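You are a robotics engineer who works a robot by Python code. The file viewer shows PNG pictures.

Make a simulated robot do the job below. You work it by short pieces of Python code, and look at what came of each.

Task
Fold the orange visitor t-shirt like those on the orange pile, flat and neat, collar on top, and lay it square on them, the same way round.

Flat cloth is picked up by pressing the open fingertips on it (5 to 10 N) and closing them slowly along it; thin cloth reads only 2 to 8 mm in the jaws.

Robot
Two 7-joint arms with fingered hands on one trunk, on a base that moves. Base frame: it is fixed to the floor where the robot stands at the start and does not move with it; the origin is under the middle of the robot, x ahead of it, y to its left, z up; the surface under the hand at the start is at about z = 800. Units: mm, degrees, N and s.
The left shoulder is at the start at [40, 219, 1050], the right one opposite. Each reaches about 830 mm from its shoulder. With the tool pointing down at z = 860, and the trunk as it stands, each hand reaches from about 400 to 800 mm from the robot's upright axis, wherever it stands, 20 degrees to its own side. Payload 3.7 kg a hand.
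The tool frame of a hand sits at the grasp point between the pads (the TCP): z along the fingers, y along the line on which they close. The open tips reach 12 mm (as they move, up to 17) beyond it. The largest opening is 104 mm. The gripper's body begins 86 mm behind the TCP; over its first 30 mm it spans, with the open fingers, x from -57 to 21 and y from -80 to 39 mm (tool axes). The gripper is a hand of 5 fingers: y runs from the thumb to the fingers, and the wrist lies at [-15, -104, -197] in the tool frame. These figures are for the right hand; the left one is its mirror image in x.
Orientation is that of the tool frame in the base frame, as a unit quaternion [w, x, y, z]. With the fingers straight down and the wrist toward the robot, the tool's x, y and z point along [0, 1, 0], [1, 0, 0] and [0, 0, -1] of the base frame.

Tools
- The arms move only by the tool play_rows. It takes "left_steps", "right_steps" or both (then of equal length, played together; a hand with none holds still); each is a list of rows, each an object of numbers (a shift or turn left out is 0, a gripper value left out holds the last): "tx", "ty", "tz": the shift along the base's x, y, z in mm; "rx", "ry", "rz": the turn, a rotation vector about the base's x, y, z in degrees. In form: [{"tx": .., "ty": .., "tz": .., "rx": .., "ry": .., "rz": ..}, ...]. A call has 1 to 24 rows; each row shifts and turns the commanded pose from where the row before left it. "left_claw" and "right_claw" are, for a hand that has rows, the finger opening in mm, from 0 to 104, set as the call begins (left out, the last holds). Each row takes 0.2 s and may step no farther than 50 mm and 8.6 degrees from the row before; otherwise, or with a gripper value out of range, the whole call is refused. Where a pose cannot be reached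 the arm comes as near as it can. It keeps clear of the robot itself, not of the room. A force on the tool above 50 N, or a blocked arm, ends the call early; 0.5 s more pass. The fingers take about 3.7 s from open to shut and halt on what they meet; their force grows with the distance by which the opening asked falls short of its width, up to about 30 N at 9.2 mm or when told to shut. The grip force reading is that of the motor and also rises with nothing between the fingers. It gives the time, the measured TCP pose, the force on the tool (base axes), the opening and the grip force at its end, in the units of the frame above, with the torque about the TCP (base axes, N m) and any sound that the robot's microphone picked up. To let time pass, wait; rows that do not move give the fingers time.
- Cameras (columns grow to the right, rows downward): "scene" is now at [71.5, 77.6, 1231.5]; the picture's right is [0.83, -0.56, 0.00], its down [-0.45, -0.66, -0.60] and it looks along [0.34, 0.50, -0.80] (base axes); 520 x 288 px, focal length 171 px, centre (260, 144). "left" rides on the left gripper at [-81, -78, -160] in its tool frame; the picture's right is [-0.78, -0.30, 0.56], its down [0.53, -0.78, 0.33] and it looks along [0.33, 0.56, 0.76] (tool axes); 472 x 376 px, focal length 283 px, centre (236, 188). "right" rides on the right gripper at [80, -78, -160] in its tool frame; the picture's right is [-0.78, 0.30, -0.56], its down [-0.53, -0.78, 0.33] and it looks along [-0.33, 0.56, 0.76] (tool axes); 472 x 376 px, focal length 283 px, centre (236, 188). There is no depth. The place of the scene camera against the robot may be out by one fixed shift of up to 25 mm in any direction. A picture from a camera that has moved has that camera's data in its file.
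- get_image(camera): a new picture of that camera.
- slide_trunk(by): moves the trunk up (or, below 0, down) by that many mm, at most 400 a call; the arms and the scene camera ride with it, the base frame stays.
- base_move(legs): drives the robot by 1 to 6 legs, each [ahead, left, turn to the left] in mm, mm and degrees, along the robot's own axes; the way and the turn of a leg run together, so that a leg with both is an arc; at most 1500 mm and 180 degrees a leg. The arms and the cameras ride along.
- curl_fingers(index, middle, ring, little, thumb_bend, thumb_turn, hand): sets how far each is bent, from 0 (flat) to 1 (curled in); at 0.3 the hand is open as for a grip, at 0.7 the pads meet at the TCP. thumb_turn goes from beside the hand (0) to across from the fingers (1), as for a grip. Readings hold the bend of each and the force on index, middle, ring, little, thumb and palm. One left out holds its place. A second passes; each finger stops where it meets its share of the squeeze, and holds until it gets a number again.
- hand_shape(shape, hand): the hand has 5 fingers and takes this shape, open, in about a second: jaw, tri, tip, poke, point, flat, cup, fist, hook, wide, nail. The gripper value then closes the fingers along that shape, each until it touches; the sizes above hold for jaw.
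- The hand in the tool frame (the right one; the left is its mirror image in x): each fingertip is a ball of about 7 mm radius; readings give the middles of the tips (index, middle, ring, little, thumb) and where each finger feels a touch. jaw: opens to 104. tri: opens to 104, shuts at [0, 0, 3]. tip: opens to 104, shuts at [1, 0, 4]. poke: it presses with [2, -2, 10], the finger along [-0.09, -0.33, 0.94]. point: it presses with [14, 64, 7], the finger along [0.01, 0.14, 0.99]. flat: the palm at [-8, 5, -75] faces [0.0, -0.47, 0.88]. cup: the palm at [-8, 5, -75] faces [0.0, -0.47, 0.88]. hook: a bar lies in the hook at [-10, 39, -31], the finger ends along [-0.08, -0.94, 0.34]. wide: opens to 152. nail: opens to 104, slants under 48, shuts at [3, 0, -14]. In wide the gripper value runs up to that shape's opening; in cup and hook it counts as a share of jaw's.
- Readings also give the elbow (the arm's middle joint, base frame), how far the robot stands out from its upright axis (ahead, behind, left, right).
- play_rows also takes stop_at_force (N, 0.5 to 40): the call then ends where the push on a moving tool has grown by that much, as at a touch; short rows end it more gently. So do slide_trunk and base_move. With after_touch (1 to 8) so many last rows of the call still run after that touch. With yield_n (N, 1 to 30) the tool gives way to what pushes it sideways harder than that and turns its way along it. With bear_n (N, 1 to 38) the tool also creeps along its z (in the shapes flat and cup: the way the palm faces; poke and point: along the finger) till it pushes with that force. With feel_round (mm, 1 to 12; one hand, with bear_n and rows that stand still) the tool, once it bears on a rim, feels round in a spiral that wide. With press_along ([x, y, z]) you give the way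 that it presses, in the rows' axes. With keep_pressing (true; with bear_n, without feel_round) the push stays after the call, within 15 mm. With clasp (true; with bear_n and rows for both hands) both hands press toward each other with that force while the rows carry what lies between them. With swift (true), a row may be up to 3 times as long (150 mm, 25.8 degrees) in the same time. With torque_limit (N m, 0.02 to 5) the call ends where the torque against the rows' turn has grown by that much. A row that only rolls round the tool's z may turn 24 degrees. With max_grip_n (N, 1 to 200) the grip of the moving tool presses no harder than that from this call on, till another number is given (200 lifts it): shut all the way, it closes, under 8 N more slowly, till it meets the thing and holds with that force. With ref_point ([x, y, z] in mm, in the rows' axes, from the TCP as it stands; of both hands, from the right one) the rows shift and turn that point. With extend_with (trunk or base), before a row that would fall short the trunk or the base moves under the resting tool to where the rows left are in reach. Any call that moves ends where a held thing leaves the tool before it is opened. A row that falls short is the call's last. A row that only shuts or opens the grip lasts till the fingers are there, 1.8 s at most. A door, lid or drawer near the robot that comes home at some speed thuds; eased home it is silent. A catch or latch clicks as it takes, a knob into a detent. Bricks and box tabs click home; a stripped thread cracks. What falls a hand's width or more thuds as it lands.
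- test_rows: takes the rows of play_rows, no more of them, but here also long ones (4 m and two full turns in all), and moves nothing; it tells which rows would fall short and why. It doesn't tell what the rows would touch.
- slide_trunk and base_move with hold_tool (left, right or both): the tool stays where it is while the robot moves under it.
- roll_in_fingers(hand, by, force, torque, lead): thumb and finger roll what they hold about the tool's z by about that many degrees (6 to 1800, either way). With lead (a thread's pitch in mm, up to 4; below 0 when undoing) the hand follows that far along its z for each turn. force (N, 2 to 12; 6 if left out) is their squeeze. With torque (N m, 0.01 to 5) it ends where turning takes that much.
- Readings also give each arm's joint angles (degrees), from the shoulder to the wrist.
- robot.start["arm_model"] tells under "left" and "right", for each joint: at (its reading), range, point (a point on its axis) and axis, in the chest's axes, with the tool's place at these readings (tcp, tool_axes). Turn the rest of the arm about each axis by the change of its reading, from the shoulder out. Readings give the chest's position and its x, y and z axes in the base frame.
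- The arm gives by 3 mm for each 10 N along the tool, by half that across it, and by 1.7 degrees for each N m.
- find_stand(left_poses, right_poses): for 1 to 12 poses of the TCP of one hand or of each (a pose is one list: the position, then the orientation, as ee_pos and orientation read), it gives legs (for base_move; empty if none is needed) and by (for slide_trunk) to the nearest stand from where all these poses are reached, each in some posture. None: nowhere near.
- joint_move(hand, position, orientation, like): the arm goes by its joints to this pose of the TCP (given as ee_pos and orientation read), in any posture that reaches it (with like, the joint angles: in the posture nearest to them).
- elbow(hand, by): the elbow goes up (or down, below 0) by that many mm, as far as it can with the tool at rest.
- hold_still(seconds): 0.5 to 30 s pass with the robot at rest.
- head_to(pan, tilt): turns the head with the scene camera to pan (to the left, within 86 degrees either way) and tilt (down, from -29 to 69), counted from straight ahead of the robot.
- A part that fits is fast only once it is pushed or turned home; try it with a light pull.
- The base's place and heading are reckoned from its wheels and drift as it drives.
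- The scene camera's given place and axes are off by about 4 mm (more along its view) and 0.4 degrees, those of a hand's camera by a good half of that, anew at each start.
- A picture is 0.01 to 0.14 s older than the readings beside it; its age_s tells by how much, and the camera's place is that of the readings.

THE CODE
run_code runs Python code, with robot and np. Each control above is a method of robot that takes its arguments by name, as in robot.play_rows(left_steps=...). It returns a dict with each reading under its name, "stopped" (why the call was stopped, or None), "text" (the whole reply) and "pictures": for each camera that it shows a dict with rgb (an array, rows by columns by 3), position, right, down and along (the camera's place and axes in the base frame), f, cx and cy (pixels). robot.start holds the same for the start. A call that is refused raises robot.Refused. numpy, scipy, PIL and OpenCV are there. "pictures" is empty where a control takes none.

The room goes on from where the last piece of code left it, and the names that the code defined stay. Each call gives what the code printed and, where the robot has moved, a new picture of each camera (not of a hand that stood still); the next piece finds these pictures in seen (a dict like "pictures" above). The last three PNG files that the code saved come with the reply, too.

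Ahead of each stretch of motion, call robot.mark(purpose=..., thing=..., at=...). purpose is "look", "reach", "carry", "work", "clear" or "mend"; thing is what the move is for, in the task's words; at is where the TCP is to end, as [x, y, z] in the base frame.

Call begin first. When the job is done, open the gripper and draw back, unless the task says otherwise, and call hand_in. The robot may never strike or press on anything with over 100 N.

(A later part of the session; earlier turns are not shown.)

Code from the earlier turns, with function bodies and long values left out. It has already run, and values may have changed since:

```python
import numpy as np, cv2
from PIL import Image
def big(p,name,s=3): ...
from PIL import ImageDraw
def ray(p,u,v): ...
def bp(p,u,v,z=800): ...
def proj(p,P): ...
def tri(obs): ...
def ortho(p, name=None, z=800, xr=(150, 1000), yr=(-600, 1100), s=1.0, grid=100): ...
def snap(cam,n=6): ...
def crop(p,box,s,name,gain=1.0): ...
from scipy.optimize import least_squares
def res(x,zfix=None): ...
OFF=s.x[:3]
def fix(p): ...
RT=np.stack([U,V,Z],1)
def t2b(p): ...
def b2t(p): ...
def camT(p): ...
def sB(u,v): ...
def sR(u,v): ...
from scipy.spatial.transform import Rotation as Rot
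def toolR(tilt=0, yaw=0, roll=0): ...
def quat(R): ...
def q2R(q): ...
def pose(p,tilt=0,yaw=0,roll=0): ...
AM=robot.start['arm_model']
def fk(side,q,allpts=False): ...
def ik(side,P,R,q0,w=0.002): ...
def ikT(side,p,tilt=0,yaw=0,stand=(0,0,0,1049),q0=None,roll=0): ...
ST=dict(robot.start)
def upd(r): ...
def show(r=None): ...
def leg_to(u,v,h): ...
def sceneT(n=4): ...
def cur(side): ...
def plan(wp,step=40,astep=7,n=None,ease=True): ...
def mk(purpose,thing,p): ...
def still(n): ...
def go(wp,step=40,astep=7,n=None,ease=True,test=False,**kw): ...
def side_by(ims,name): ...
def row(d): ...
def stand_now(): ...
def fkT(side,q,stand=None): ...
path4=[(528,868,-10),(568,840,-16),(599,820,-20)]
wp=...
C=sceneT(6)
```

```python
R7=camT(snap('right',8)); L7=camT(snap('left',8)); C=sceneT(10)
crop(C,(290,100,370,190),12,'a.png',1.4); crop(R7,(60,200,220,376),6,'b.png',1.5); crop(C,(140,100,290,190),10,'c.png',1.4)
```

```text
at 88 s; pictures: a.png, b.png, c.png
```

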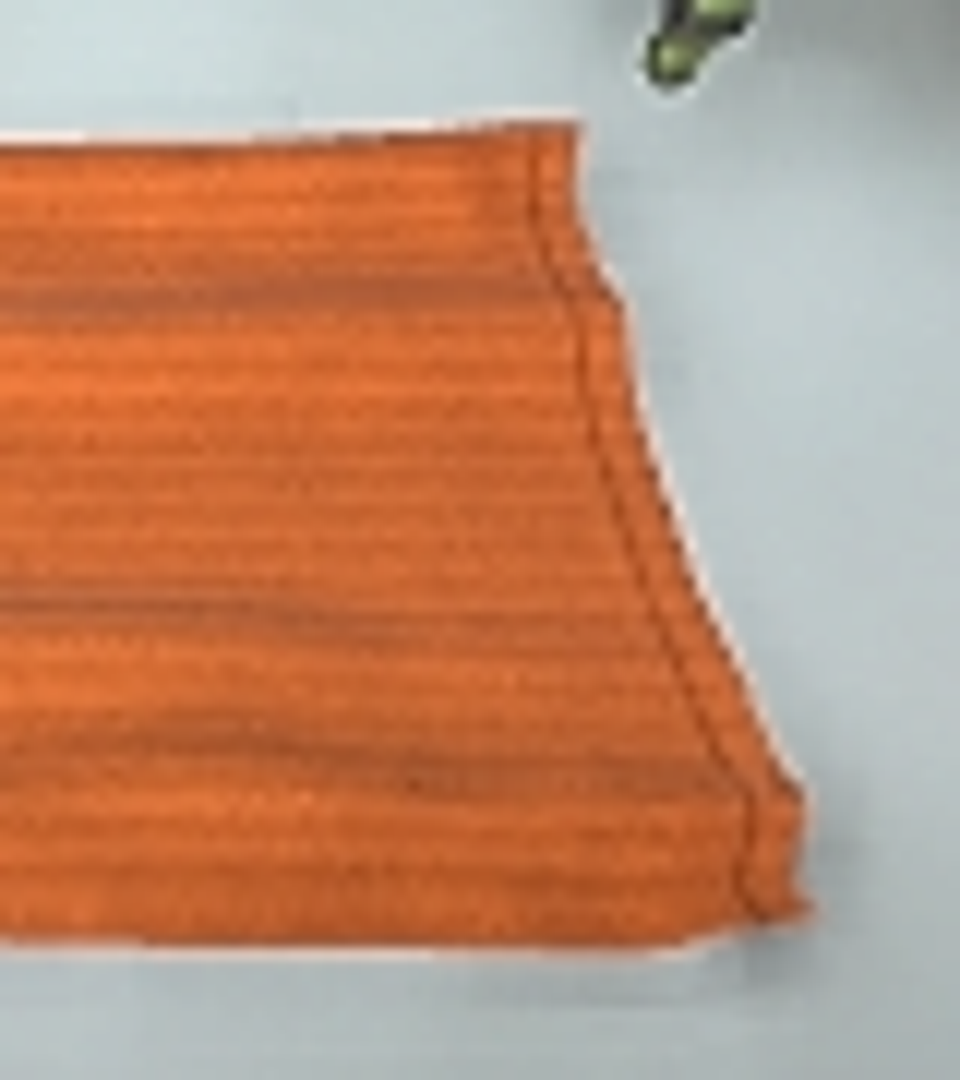

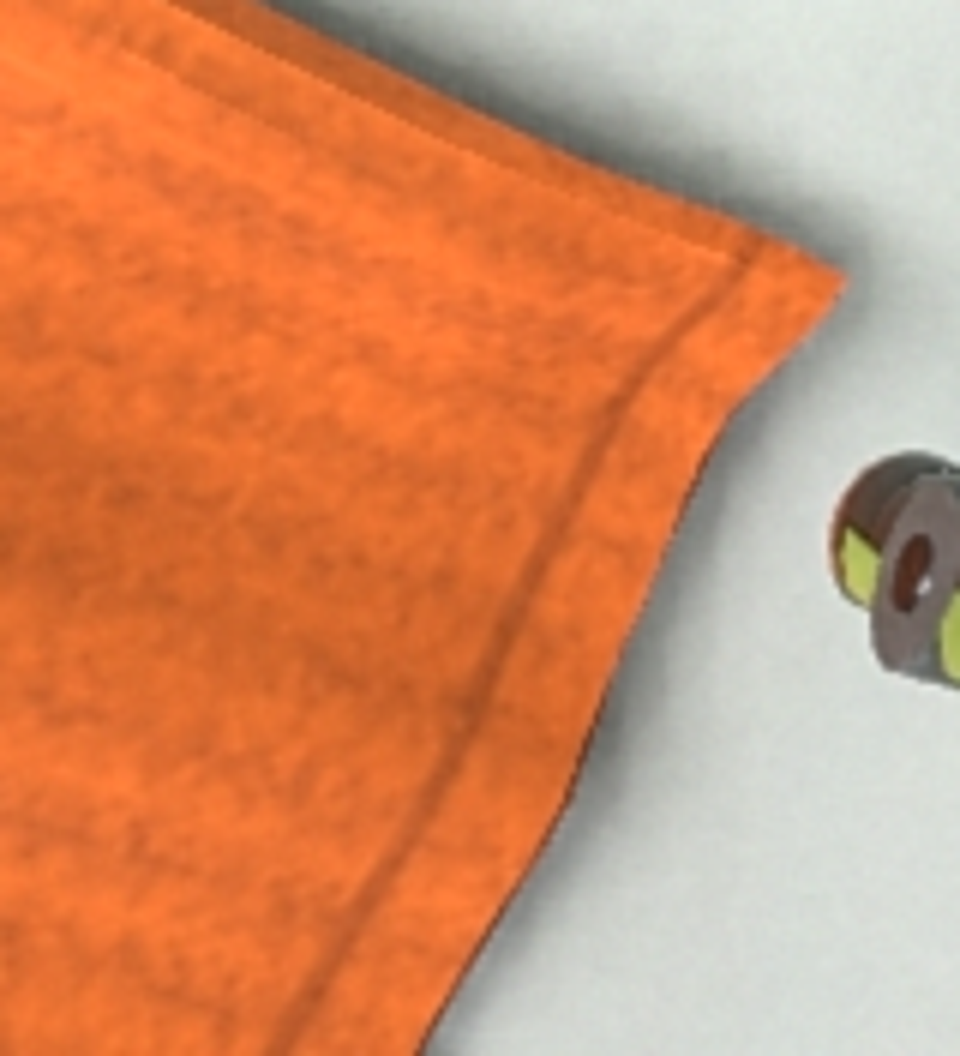

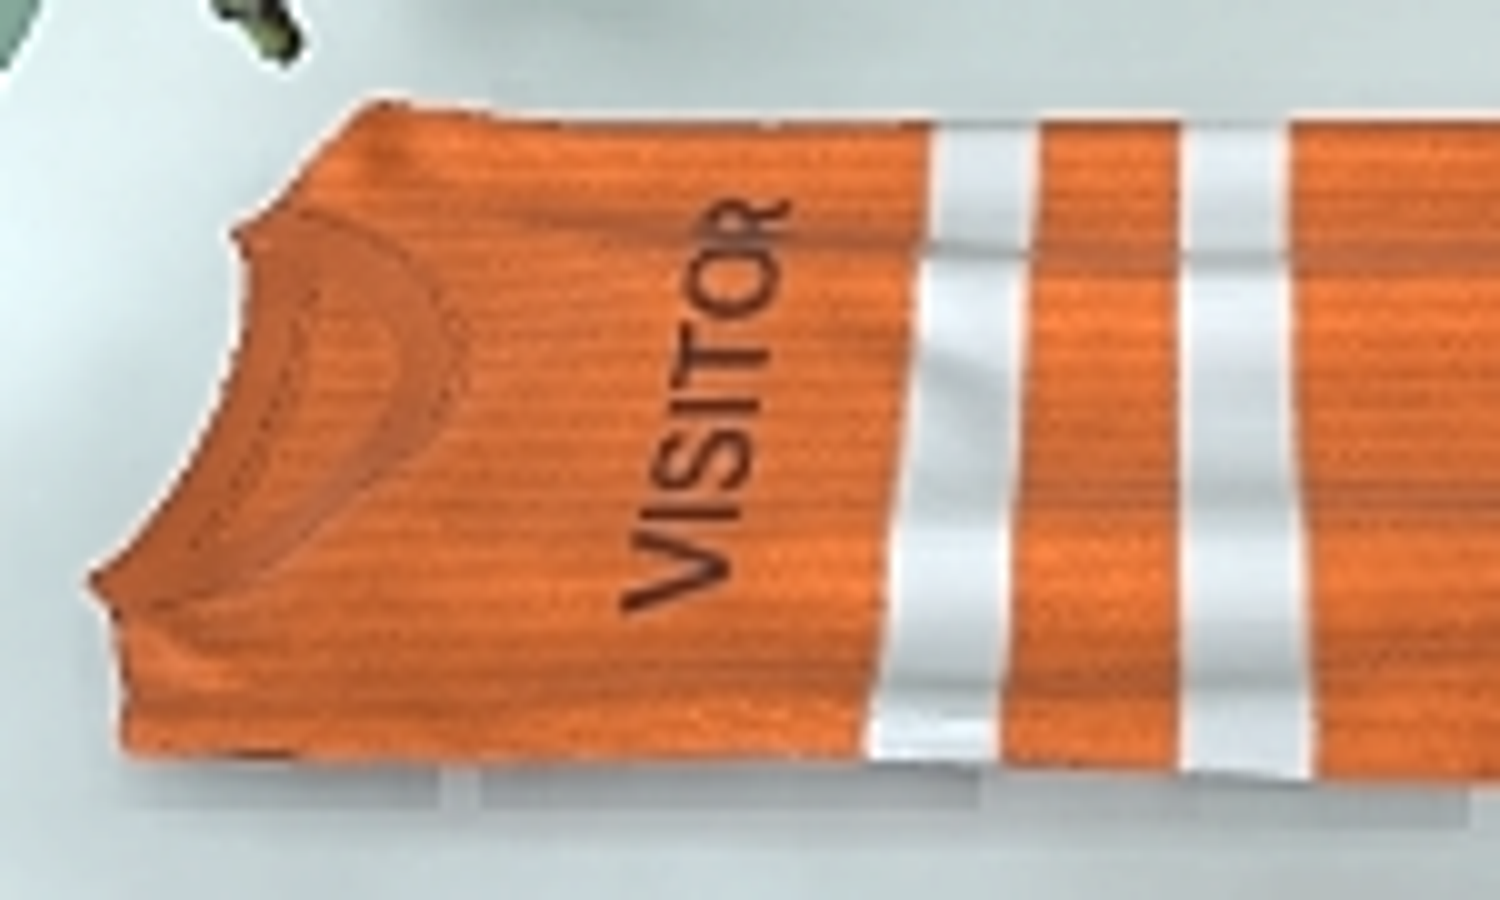

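```python
print('left leg foot',bp(C,585/3,653/3,0).round(),'right leg foot',bp(C,1178/3,655/3,0).round(),'chair feet',bp(C,350/3,632/3,0).round(),bp(C,185/3,612/3,0).round(),'seat',bp(C,92/3,640/3,450).round())
print('roll check (tool z for roll +8):',b2t(toolR(0,0,8)[:,2]).round(2))
RNG=np.array(AM['left']['range'])
def margin(q): return np.min(np.minimum(q-RNG[:,0],RNG[:,1]-q))
def ikm(side,p,tilt,yaw,roll,stand,q0):
    Rb=Rot.from_euler('z',stand[2],degrees=True).as_matrix()
    P=Rb.T@(np.array(p,float)-[stand[0],stand[1],stand[3]]); R=Rb.T@RT.T@toolR(tilt,yaw,roll)
    def f(q):
        p_,r=fk(side,q); m=np.minimum(q-RNG[:,0],RNG[:,1]-q)
        return np.r_[p_-P,Rot.from_matrix(r@R.T).as_rotvec()*300,0.002*(q-q0),0.03*np.maximum(0,25-m)]
    s=least_squares(f,np.clip(q0,RNG[:,0]+2.1,RNG[:,1]-2.1),bounds=(RNG[:,0]+2,RNG[:,1]-2)); return s.x,np.linalg.norm(s.fun[:6])
qL=np.array(ST['left_joint angles']);qR=np.array(ST['right_joint angles'])
for st in [(15,280,0,1120),(15,400,0,1120),(40,480,-10,1120),(30,500,-20,1120),(20,520,-30,1120),(40,560,-30,1120)]:
    out=[]
    for side,p,roll,q in (('left',[593,296,812],-8,qL),('right',[366,296,812],8,qR)):
        for a in np.linspace(0.2,1,5):
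            q,e=ikm(side,p,0,-90*a+st[2]*(1-a),roll*a,st,q)
        out.append((side,q.round().astype(int).tolist(),round(e,1),round(margin(q)),fkT(side,q,st)[2][3].round().tolist()))
    print(st); [print('   ',o) for o in out]
```

```text
left leg foot [368. 740.   0.] right leg foot [ 367. -679.    0.] chair feet [ 415. 1326.    0.] [ 462. 1761.    0.] seat [ 302. 1371.  450.]
roll check (tool z for roll +8): [-0.    0.14 -0.99]
(15, 280, 0, 1120)
    ('left', [71, 2, -55, 29, 89, -82, -69], np.float64(0.0), 25, [358.0, 493.0, 1026.0])
    ('right', [98, -13, -119, 93, -82, 97, 15], np.float64(0.0), 10, [357.0, 149.0, 1153.0])
(15, 400, 0, 1120)
    ('left', [78, -17, -85, 8, 119, -72, -72], np.float64(15.7), 6, [347.0, 508.0, 1062.0])
    ('right', [102, 5, -125, 114, -89, 92, 17], np.float64(0.0), 22, [367.0, 165.0, 1175.0])
(40, 480, -10, 1120)
    ('left', [77, -6, -82, 25, 111, -65, -56], np.float64(0.0), 17, [407.0, 579.0, 1051.0])
    ('right', [102, 10, -126, 120, -98, 93, 11], np.float64(0.0), 21, [339.0, 161.0, 1174.0])
(30, 500, -20, 1120)
    ('left', [67, 6, -56, 42, 83, -70, -45], np.float64(0.0), 29, [426.0, 606.0, 1008.0])
    ('right', [102, 4, -124, 113, -101, 92, 0], np.float64(0.0), 23, [283.0, 163.0, 1173.0])
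(20, 520, -30, 1120)
    ('left', [64, 20, -55, 52, 84, -68, -38], np.float64(0.0), 43, [450.0, 627.0, 999.0])
    ('right', [99, -1, -121, 104, -105, 92, -11], np.float64(0.0), 22, [227.0, 172.0, 1162.0])
(40, 560, -30, 1120)
    ('left', [65, 14, -56, 49, 82, -67, -35], np.float64(0.0), 37, [462.0, 637.0, 1000.0])
    ('right', [100, 6, -123, 110, -108, 91, -11], np.float64(0.0), 24, [226.0, 175.0, 1165.0])
at 88 s; pictures: none, as the robot has not moved
```

```python
def fix(p):
    h=np.radians(ST['robot x, y, heading'][2]); q=dict(p)
    q['position']=np.array(p['position'])+Rot.from_euler('z',h).apply(OFF); return q
mk("reach","orange visitor t-shirt, half fold line",[366,296,815])
leg=leg_to(30,505,-25); print(leg)
r=robot.base_move(legs=[leg]); show(r)
C=sceneT(6); ortho(C,'a.png',z=812,xr=(200,750),yr=(-150,800),s=1.5,grid=50); big(C,'b.png',3)
GL,GR=toolR(0,-90,-7),toolR(0,-90,7)
wp={'left':[([640,390,885],toolR(0,-65,-4)),([595,296,850],GL)],'right':[([400,150,890],toolR(0,-60,4)),([366,296,850],GR)]}
go(wp,step=35,test=True)
```

```text
[-33.358023455096415, 225.61678285652758, -25.4]
stopped: None | t 90.5
left T [716.7 530.1 880. ] z [-0.13  0.06 -0.99] y [ 0.89 -0.44 -0.14] F [ 0.2 -0.1  0.1] w 49.5 gf 0.0 ff [0.0, 0.0, 0.0, 0.0, 0.0, 0.0] q [ 68.  46. -58.  76.  60. -74.  24.] elb [ 450.  784. 1043.]
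right T [440.5 -47.3 881. ] z [-0.13  0.06 -0.99] y [ 0.89 -0.43 -0.14] F [-0.2  0.1  0. ] w 49.5 gf 0.0 ff [0.1, 0.0, 0.1, 0.0, 0.0, 0.0] q [  60.   41.  -42.   76. -130.   82. -160.] elb [  86.   16. 1007.]
base [ 26.9 503.2] -25.8 chest z 1119.9 out [680.0, 370.0, 510.0, 490.0]
12 rows: every row is in reach
left fingertips at the last pose, as now bent (base frame): [[473.0, 437.0, 847.0], [489.0, 442.0, 845.0], [505.0, 448.0, 847.0], [521.0, 451.0, 857.0], [458.0, 501.0, 847.0]]
right fingertips at the last pose, as now bent (base frame): [[269.0, 368.0, 846.0], [253.0, 363.0, 844.0], [237.0, 358.0, 846.0], [221.0, 350.0, 857.0], [242.0, 428.0, 847.0]]
at 90 s; pictures: scene, right, left, a.png, b.png
```

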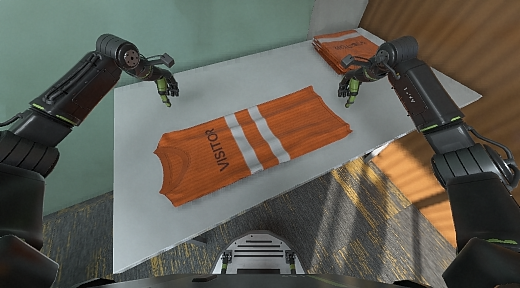

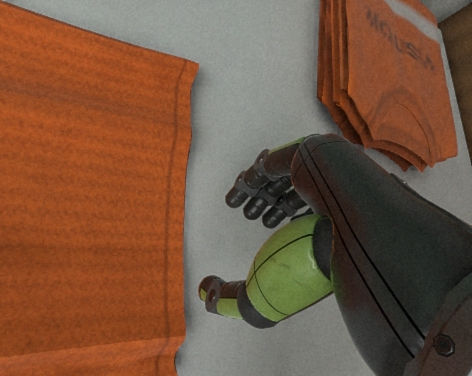

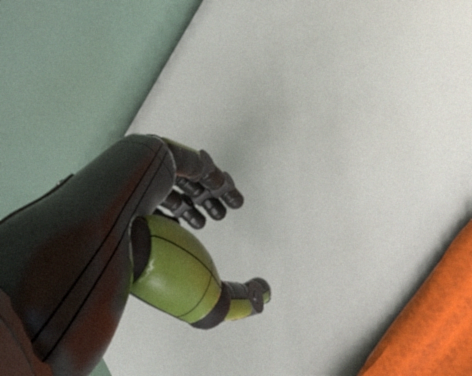

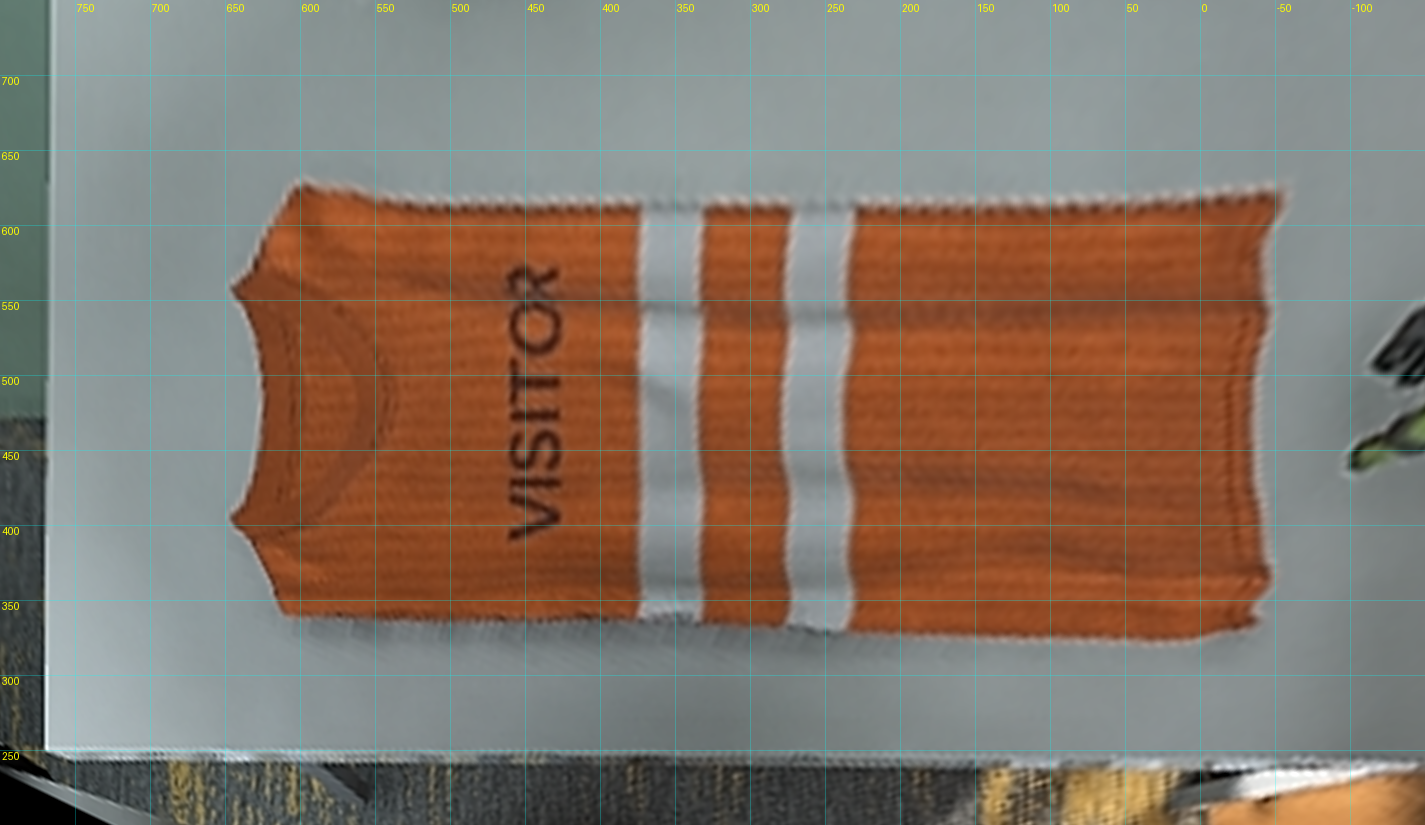

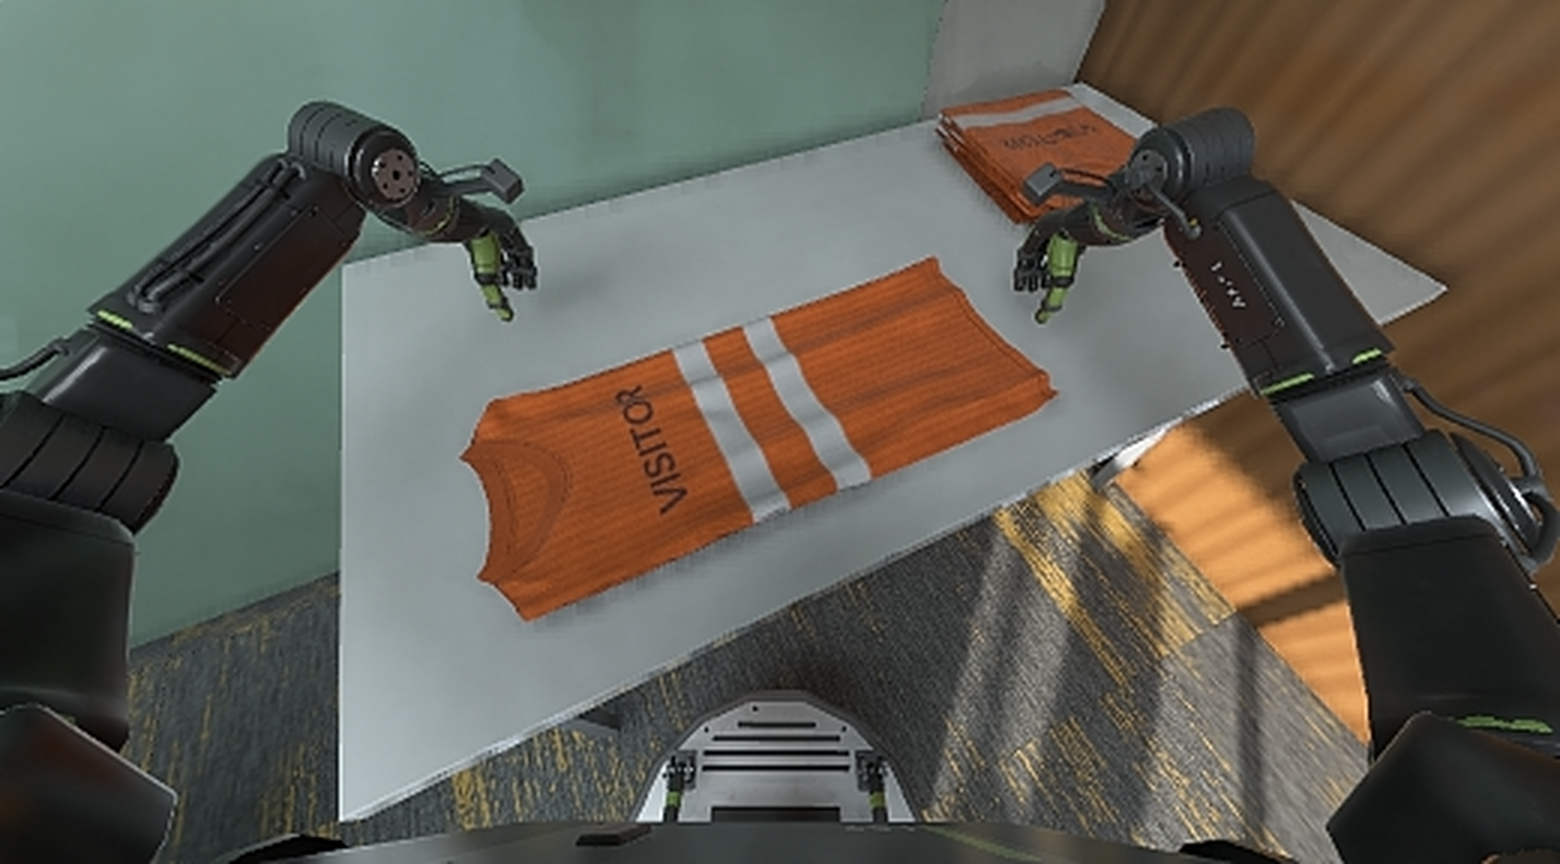

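```python
I=Image.fromarray(C['rgb']).resize((520*6,288*6),Image.BICUBIC); d=ImageDraw.Draw(I)
for s,sg in (('left',-1),('right',1)):
    p,R=cur(s); R=RT.T@R
    for x in (80,100,120):
        for (y,z) in ((-78,-160),(-95,-180)):
            uv,_=proj(C,p+R@np.array([sg*x,y,z])); u,v=uv*6; d.ellipse([u-3,v-3,u+3,v+3],fill=(255,0,0) if y==-78 else (0,255,255))
    uv,_=proj(C,p+R@np.array(ST[s+'_fingertips'][4])); u,v=uv*6; d.ellipse([u-3,v-3,u+3,v+3],fill=(255,255,0))
side_by([I.crop((750,200,1200,700)),I.crop((1950,200,2400,700))],'a.png')
```

```text
at 90 s; pictures: a.png
```

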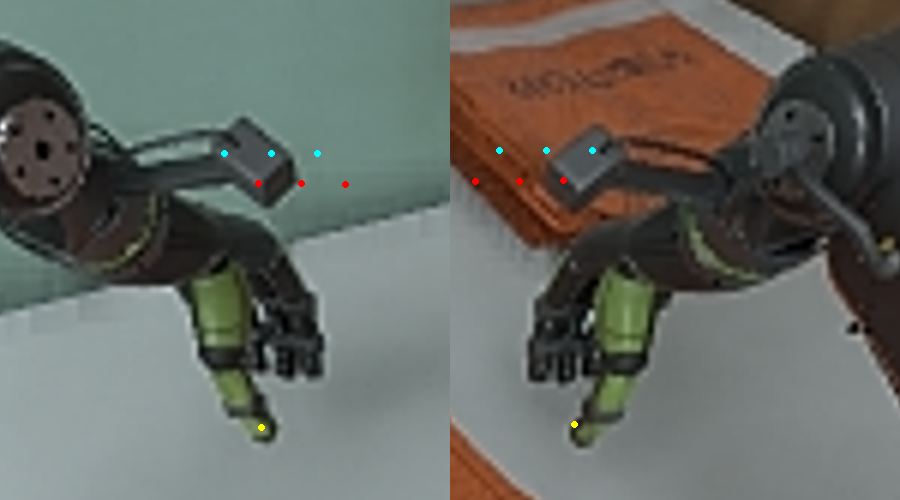

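```python
GL,GR=toolR(1,-90,-4),toolR(1,-90,4)
wp={'left':[([640,390,885],toolR(0,-65,-2)),([587,287,850],GL)],'right':[([395,150,890],toolR(0,-60,2)),([360,287,850],GR)]}
go(wp,step=35,test=True)
r=go(wp,step=35,left_claw=56,right_claw=56)
R8=camT(snap('right',4)); L8=camT(snap('left',4)); C=sceneT(4)
side_by([ortho(L8,None,z=815,xr=(280,680),yr=(100,450),s=2,grid=50),ortho(R8,None,z=815,xr=(280,680),yr=(100,450),s=2,grid=50)],'a.png'); big(C,'b.png',3)
```

```text
12 rows: every row is in reach
left fingertips at the last pose, as now bent (base frame): [[468.0, 426.0, 847.0], [484.0, 431.0, 846.0], [501.0, 437.0, 849.0], [515.0, 440.0, 860.0], [453.0, 489.0, 846.0]]
right fingertips at the last pose, as now bent (base frame): [[266.0, 358.0, 846.0], [250.0, 352.0, 845.0], [234.0, 347.0, 848.0], [219.0, 340.0, 860.0], [239.0, 418.0, 846.0]]
stopped: None | t 93.9
left T [586.1 285.4 849.8] z [-0.07 -0.02 -1.  ] y [-0.   -1.    0.02] F [0.3 0.1 0.1] w 55.4 gf 0.0 ff [0.0, 0.0, 0.0, 0.0, 0.0, 0.0] q [ 67.  19. -59.  62.  83. -67. -31.] elb [ 454.  638. 1011.]
right T [360.1 286.5 849.1] z [ 0.07 -0.02 -1.  ] y [ 0.   -1.    0.02] F [0.1 0.4 0.3] w 54.5 gf 0.0 ff [0.0, 0.0, 0.1, 0.1, 0.0, 0.1] q [  89.   10. -103.  110. -109.  114.  -14.] elb [ 239.  122. 1107.]
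base [ 26.9 503.3] -25.9 chest z 1119.0 out [670.0, 370.0, 390.0, 320.0]
at 94 s; pictures: scene, right, left, a.png, b.png
```

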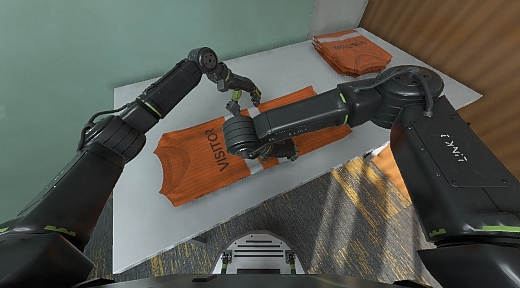

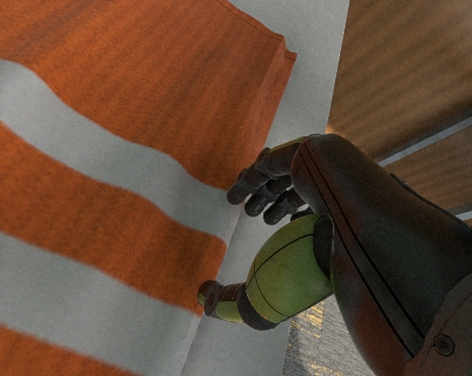

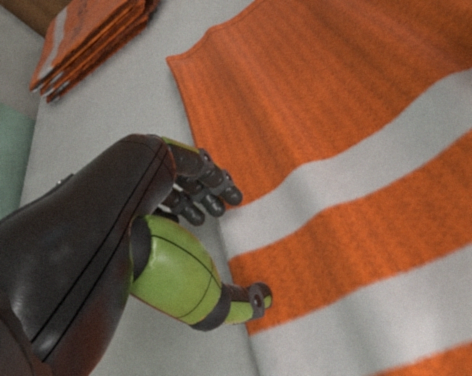

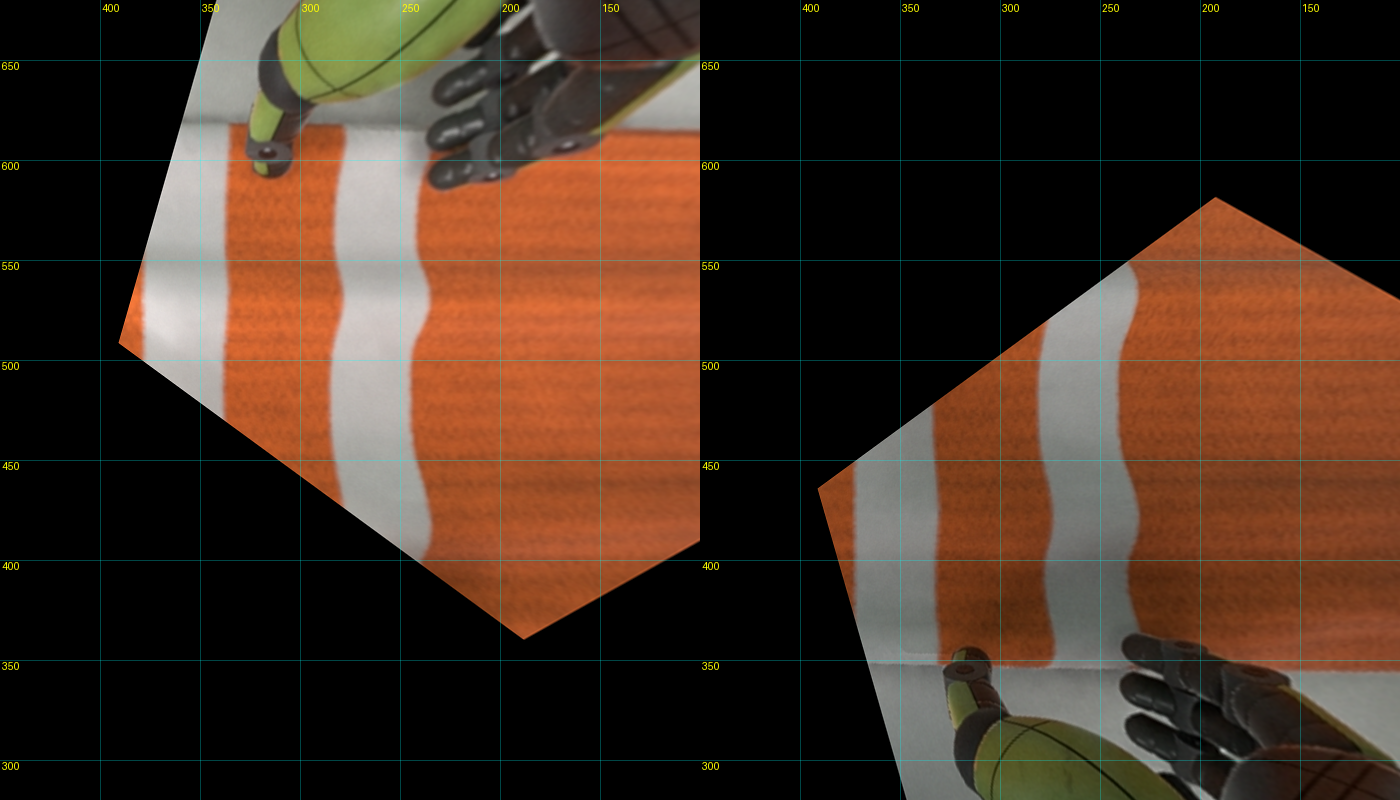

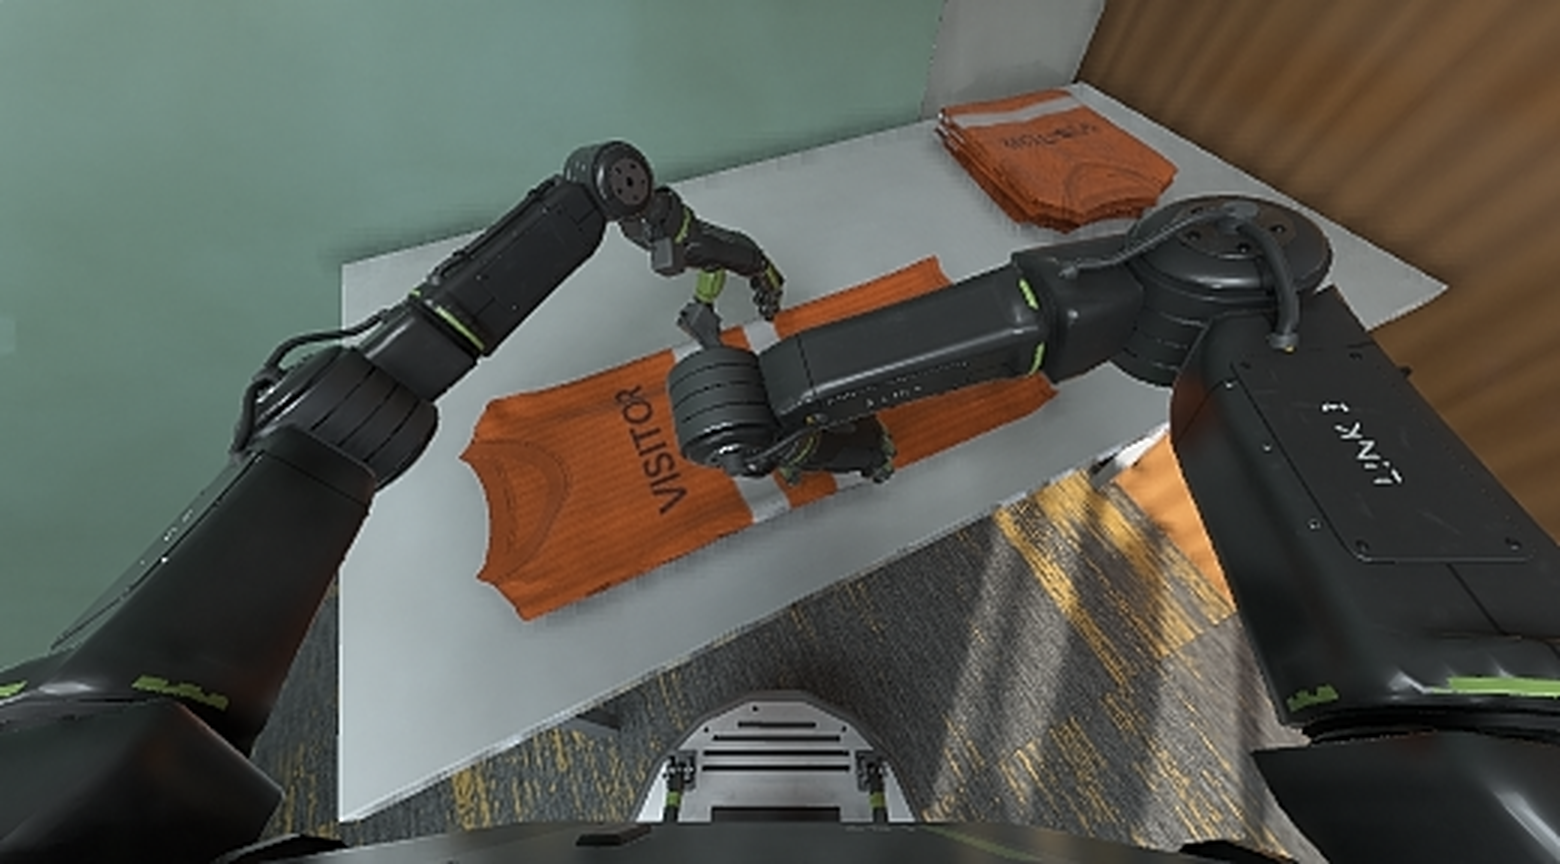

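```python
wp={'left':[([590,289,817],GL)],'right':[([372,285,817],GR)]}
r=go(wp,step=15)
r=robot.play_rows(left_steps=still(6),right_steps=still(6),bear_n=8); show(r)
big(snap('left',2),'a.png',2); big(snap('right',2),'b.png',2)
```

```text
stopped: None | t 95.9
left T [590.2 290.9 817. ] z [-0.07 -0.02 -1.  ] y [-0.   -1.    0.02] F [-0.  -0.1  0.2] w 55.4 gf 0.1 ff [0.1, 0.0, 0.0, 0.0, 0.1, 0.1] q [ 65.  19. -60.  60.  83. -65. -35.] elb [450. 640. 997.]
right T [372.1 285.2 817.3] z [ 0.07 -0.02 -1.  ] y [-0.01 -1.    0.02] F [0.1 0.2 0.6] w 54.5 gf 0.1 ff [0.0, 0.0, 0.0, 0.1, 0.0, 0.0] q [  91.    7. -111.  106. -108.  106.  -14.] elb [ 247.  136. 1116.]
base [ 26.9 503.3] -25.9 chest z 1116.7 out [670.0, 370.0, 380.0, 300.0]
stopped: None | t 97.6
left T [590.  290.  812.2] z [-0.07 -0.02 -1.  ] y [-0.   -1.    0.02] F [0.1 0.7 8.3] w 55.8 gf 0.0 ff [0.1, 0.0, 0.1, 0.0, 0.0, 0.1] q [ 65.  18. -60.  58.  83. -64. -35.] elb [449. 637. 995.]
right T [372.  284.9 814.5] z [ 0.07 -0.02 -1.  ] y [-0.01 -1.    0.02] F [-0.5 -0.3  9.3] w 56.8 gf 0.1 ff [0.1, 0.0, 0.0, 0.1, 0.0, 0.0] q [  91.    7. -111.  106. -108.  105.  -14.] elb [ 247.  135. 1114.]
base [ 26.9 503.3] -25.9 chest z 1116.8 out [670.0, 370.0, 380.0, 300.0]
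at 98 s; pictures: scene, right, left, a.png, b.png
```

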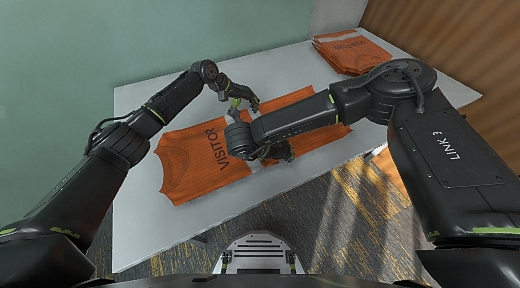

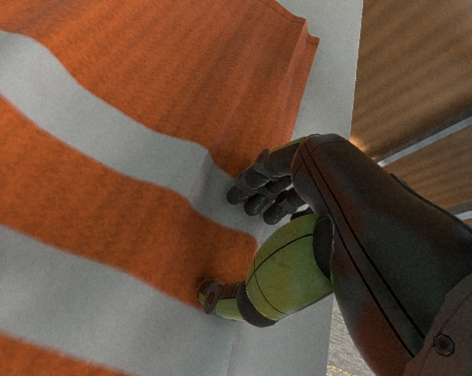

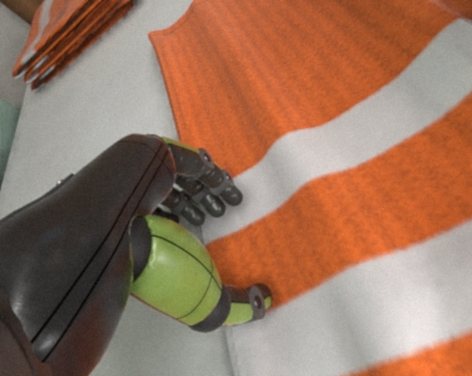

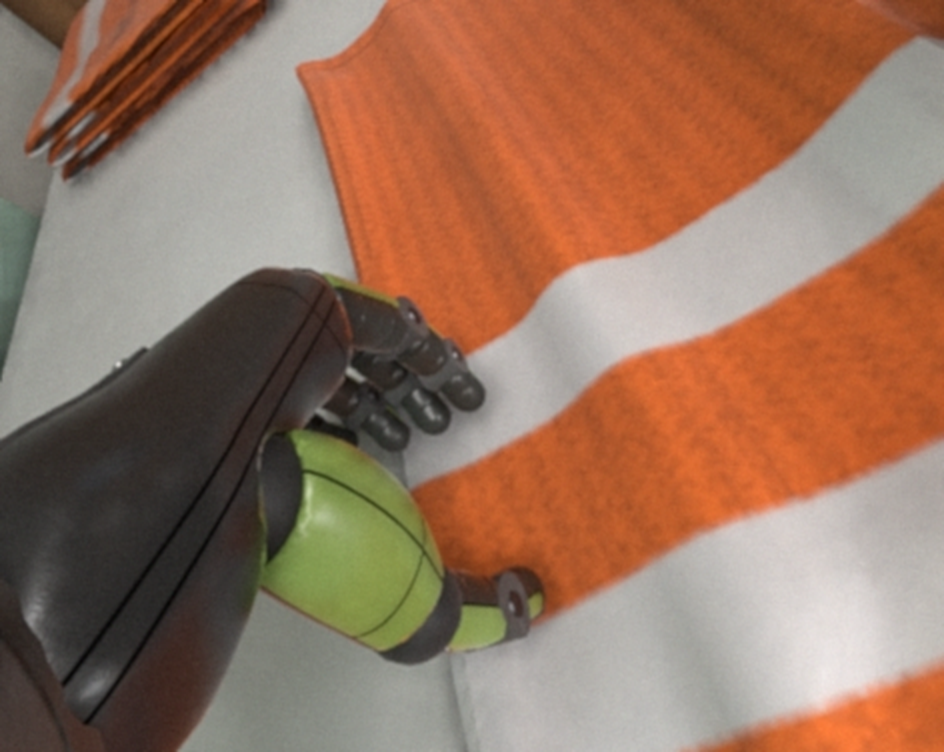

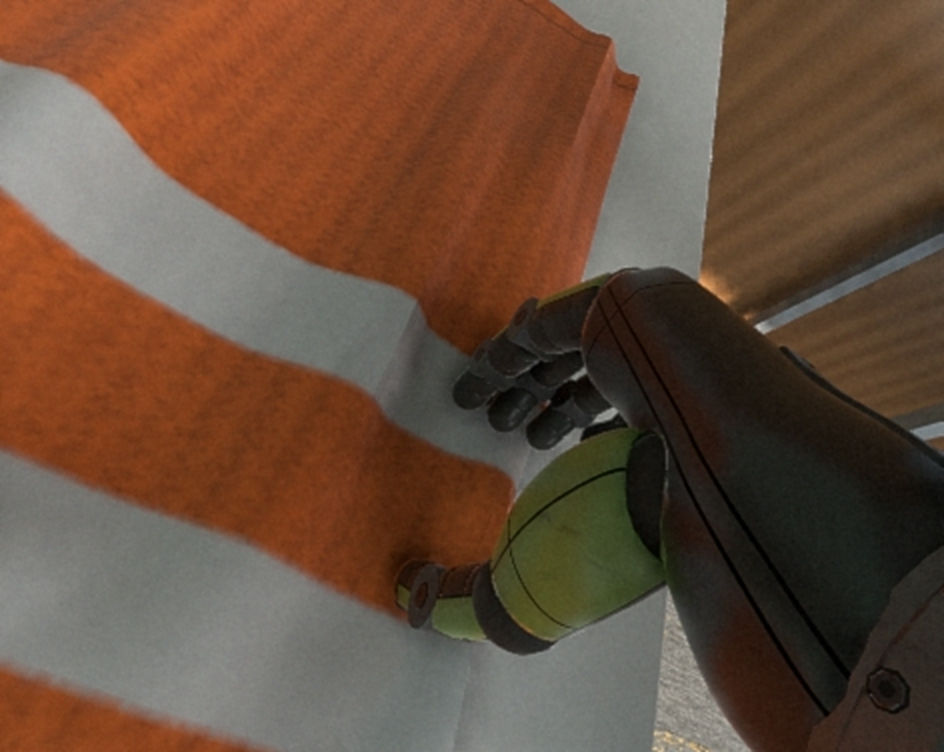

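```python
rw=[row([0,2.0,0])]*10+still(1)
r=robot.play_rows(left_steps=rw,right_steps=rw,left_claw=0,right_claw=0,bear_n=8); show(r)
print(ST['left_fingertips'],ST['right_fingertips'])
big(snap('left',2),'a.png',2); big(snap('right',2),'b.png',2); C=sceneT(2); big(C,'c.png',3)
```

```text
stopped: None | t 100.3
left T [589.7 308.1 813.3] z [-0.07 -0.02 -1.  ] y [-0.   -1.    0.02] F [-0.8 -1.7  8.7] w 0.0 gf 15.8 ff [0.0, 0.0, 0.0, 0.0, 0.1, 0.0] q [ 63.  22. -59.  63.  83. -65. -35.] elb [450. 658. 991.]
right T [373.1 304.7 815.2] z [ 0.07 -0.02 -1.  ] y [-0.01 -1.    0.02] F [ 1.3 -0.   7. ] w 0.0 gf 30.2 ff [0.0, 0.0, 0.0, 0.0, 0.0, 0.0] q [  90.    4. -110.  104. -107.  106.  -12.] elb [ 256.  151. 1111.]
base [ 26.9 503.2] -25.9 chest z 1116.7 out [660.0, 370.0, 400.0, 280.0]
[[-6.4, 4.8, 4.1], [10.9, 3.9, 5.2], [27.7, -0.2, -0.5], [42.5, 1.8, -11.8], [-0.2, -16.3, 4.3]] [[3.3, 2.5, 4.2], [-11.0, 4.4, 4.3], [-27.5, 0.3, -0.1], [-42.9, 2.9, -11.9], [-1.5, -16.1, 3.7]]
at 101 s; pictures: scene, right, left, a.png, b.png, c.png
```

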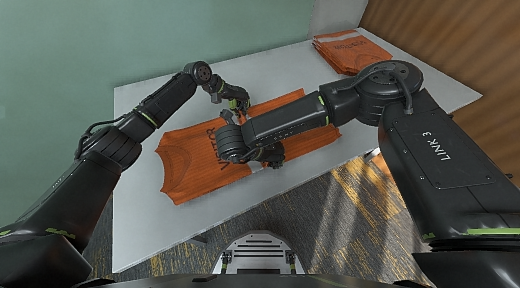

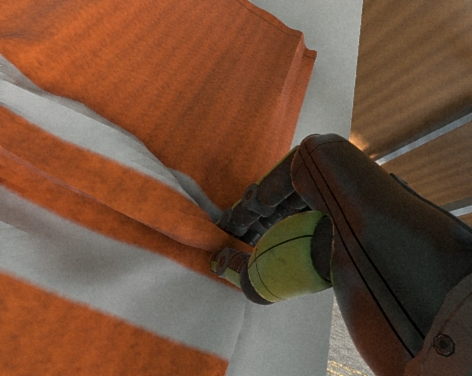

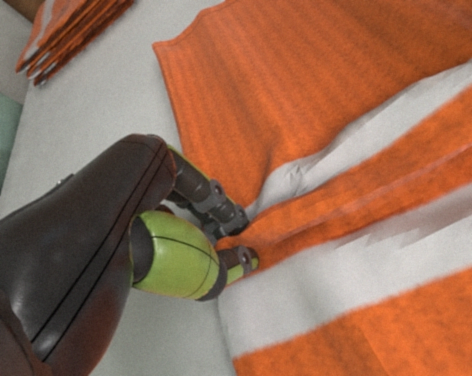

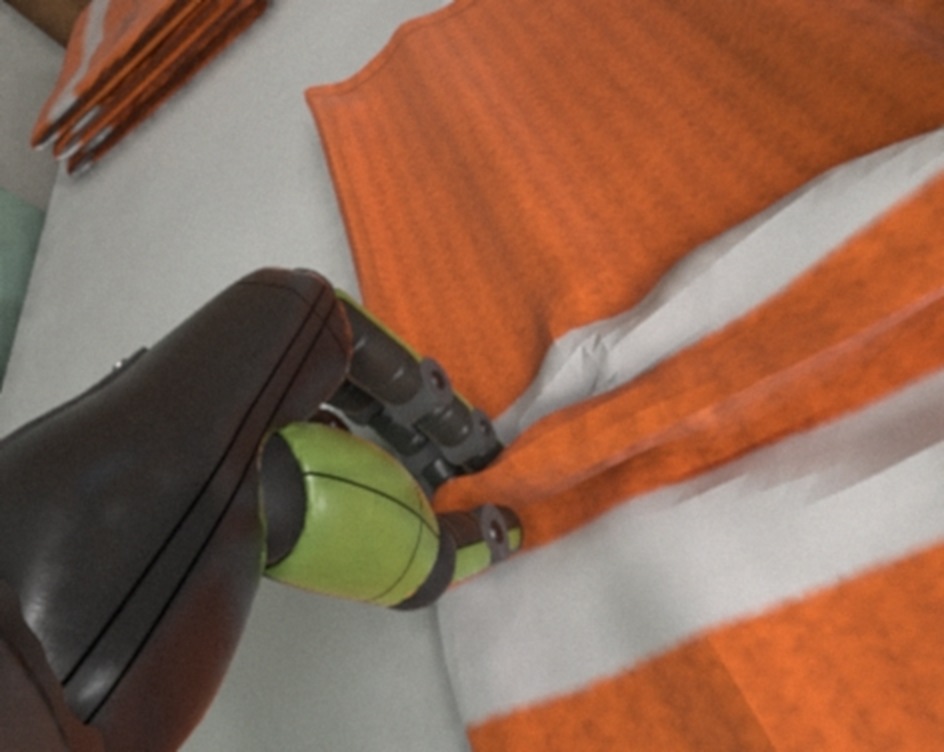

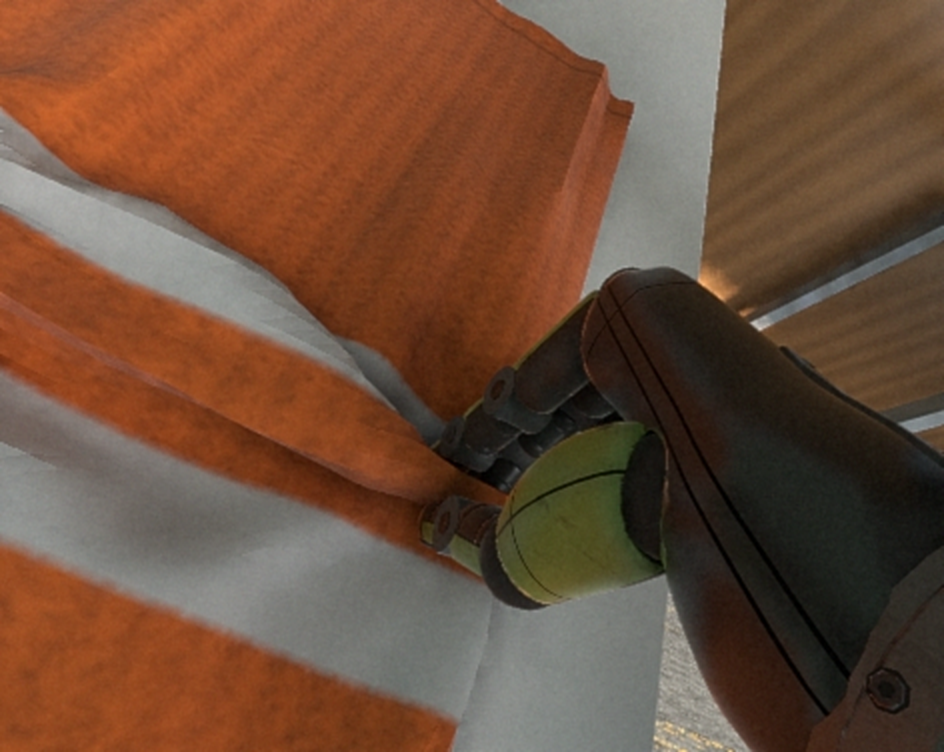

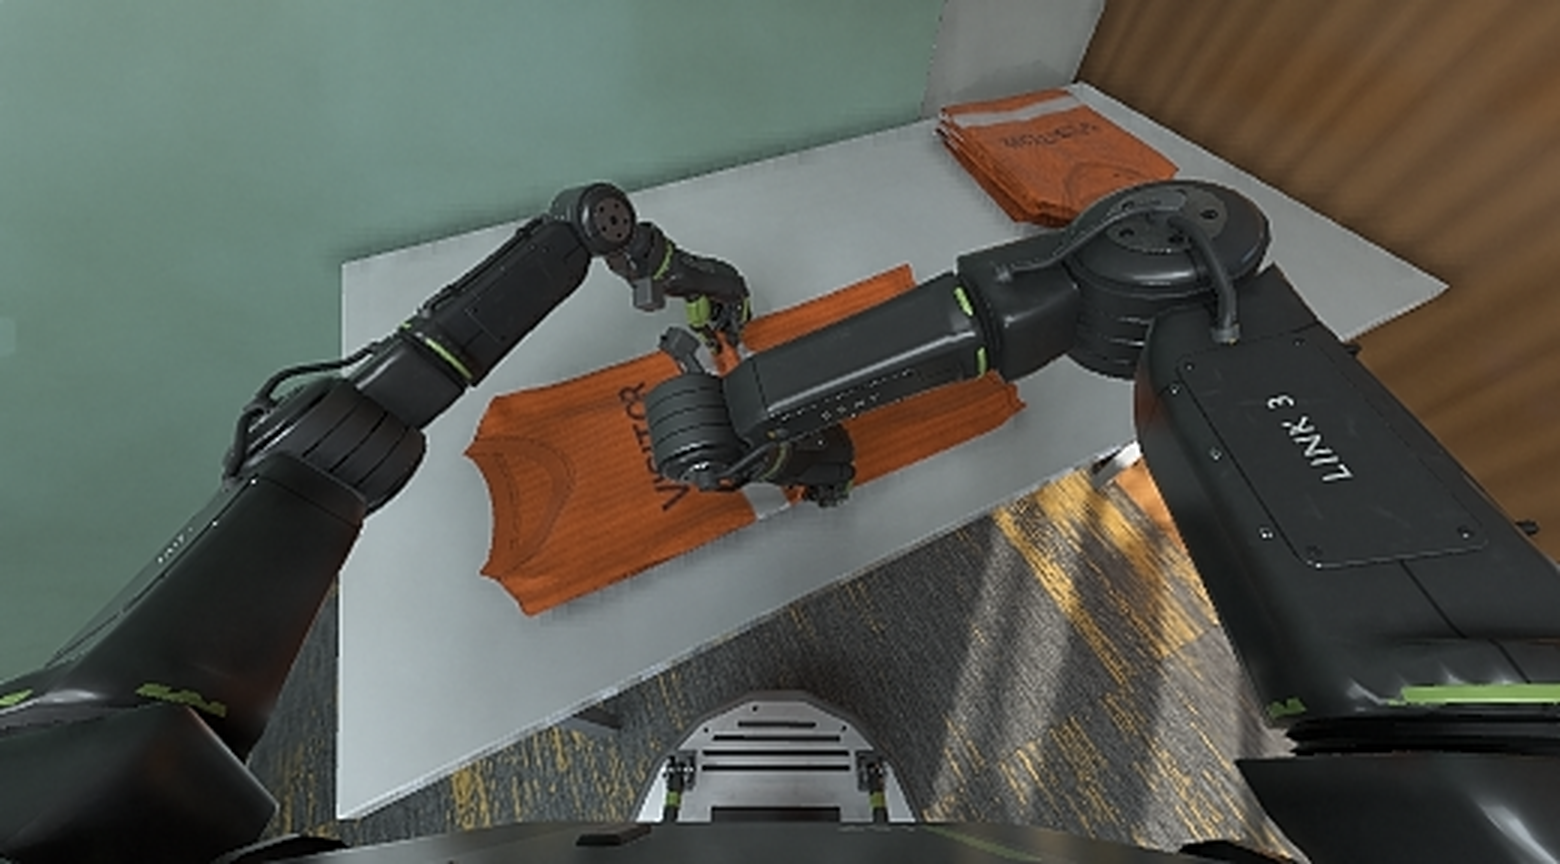

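```python
def pair(c,yaw,tilt,half=111,roll=4):
    a=np.radians(yaw); l=np.array([-np.sin(a),np.cos(a),0])*half; c=np.array(c,float)
    return (c+l,toolR(tilt,yaw,-roll)),(c-l,toolR(tilt,yaw,roll))
def pw(pts,**k):
    w=[pair(*p,**k) for p in pts]; return {'left':[a for a,b in w],'right':[b for a,b in w]}
def simpair(pts,st,qs,half=111,roll=4):
    qs=dict(qs)
    for c,yaw,tilt in pts:
        (pl,_),(pr,_)=pair(c,yaw,tilt,half); s=''
        for side,p,ro in (('left',pl,-roll),('right',pr,roll)):
            q,e=ikm(side,p,tilt,yaw,ro,st,qs[side]); qs[side]=q
            s+=f" | {side[0]} {q.round().astype(int).tolist()} e{e:.0f} m{margin(q):.0f} elb{fkT(side,q,st)[2][3].round().astype(int).tolist()}"
        print(c,yaw,tilt,s)
    return qs
qs={s:np.array(ST[s+'_joint angles']) for s in('left','right')}
st=(27,503,-26,1228)
pts=[([481,306,930],-90,0),([481,306,1000],-90,-5),([481,306,1080],-90,-12),([481,300,1160],-85,-15),([485,295,1178],-65,-5),([490,285,1180],-45,10),([495,275,1180],-26,20)]
qs2=simpair(pts,st,qs)
```

```text
[481, 306, 930] -90 0  | l [64, 21, -59, 61, 83, -66, -35] e0 m44 elb[450, 648, 1109] | r [102, -2, -121, 104, -97, 92, -10] e0 m21 elb[258, 177, 1284]
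[481, 306, 1000] -90 -5  | l [73, 20, -60, 61, 83, -76, -29] e0 m39 elb[462, 634, 1151] | r [113, 3, -116, 108, -87, 90, -16] e0 m25 elb[232, 158, 1343]
[481, 306, 1080] -90 -12  | l [84, 15, -61, 53, 84, -88, -26] e0 m27 elb[464, 601, 1209] | r [122, 10, -110, 108, -77, 90, -24] e0 m25 elb[193, 133, 1389]
[481, 300, 1160] -85 -15  | l [99, 13, -74, 46, 96, -90, -22] e0 m25 elb[458, 591, 1283] | r [133, 16, -110, 105, -68, 90, -40] e0 m25 elb[145, 124, 1434]
[485, 295, 1178] -65 -5  | l [96, 30, -71, 75, 89, -81, 8] e0 m34 elb[473, 683, 1268] | r [135, 20, -111, 109, -81, 88, -60] e0 m27 elb[122, 107, 1439]
[490, 285, 1180] -45 10  | l [91, 42, -68, 103, 68, -74, 43] e0 m41 elb[467, 751, 1243] | r [136, 27, -116, 117, -102, 78, -72] e0 m27 elb[96, 81, 1432]
[495, 275, 1180] -26 20  | l [90, 41, -69, 120, 46, -89, 73] e0 m24 elb[468, 745, 1236] | r [133, 37, -120, 120, -122, 61, -84] e0 m24 elb[67, 40, 1401]
at 101 s; pictures: none, as the robot has not moved
```

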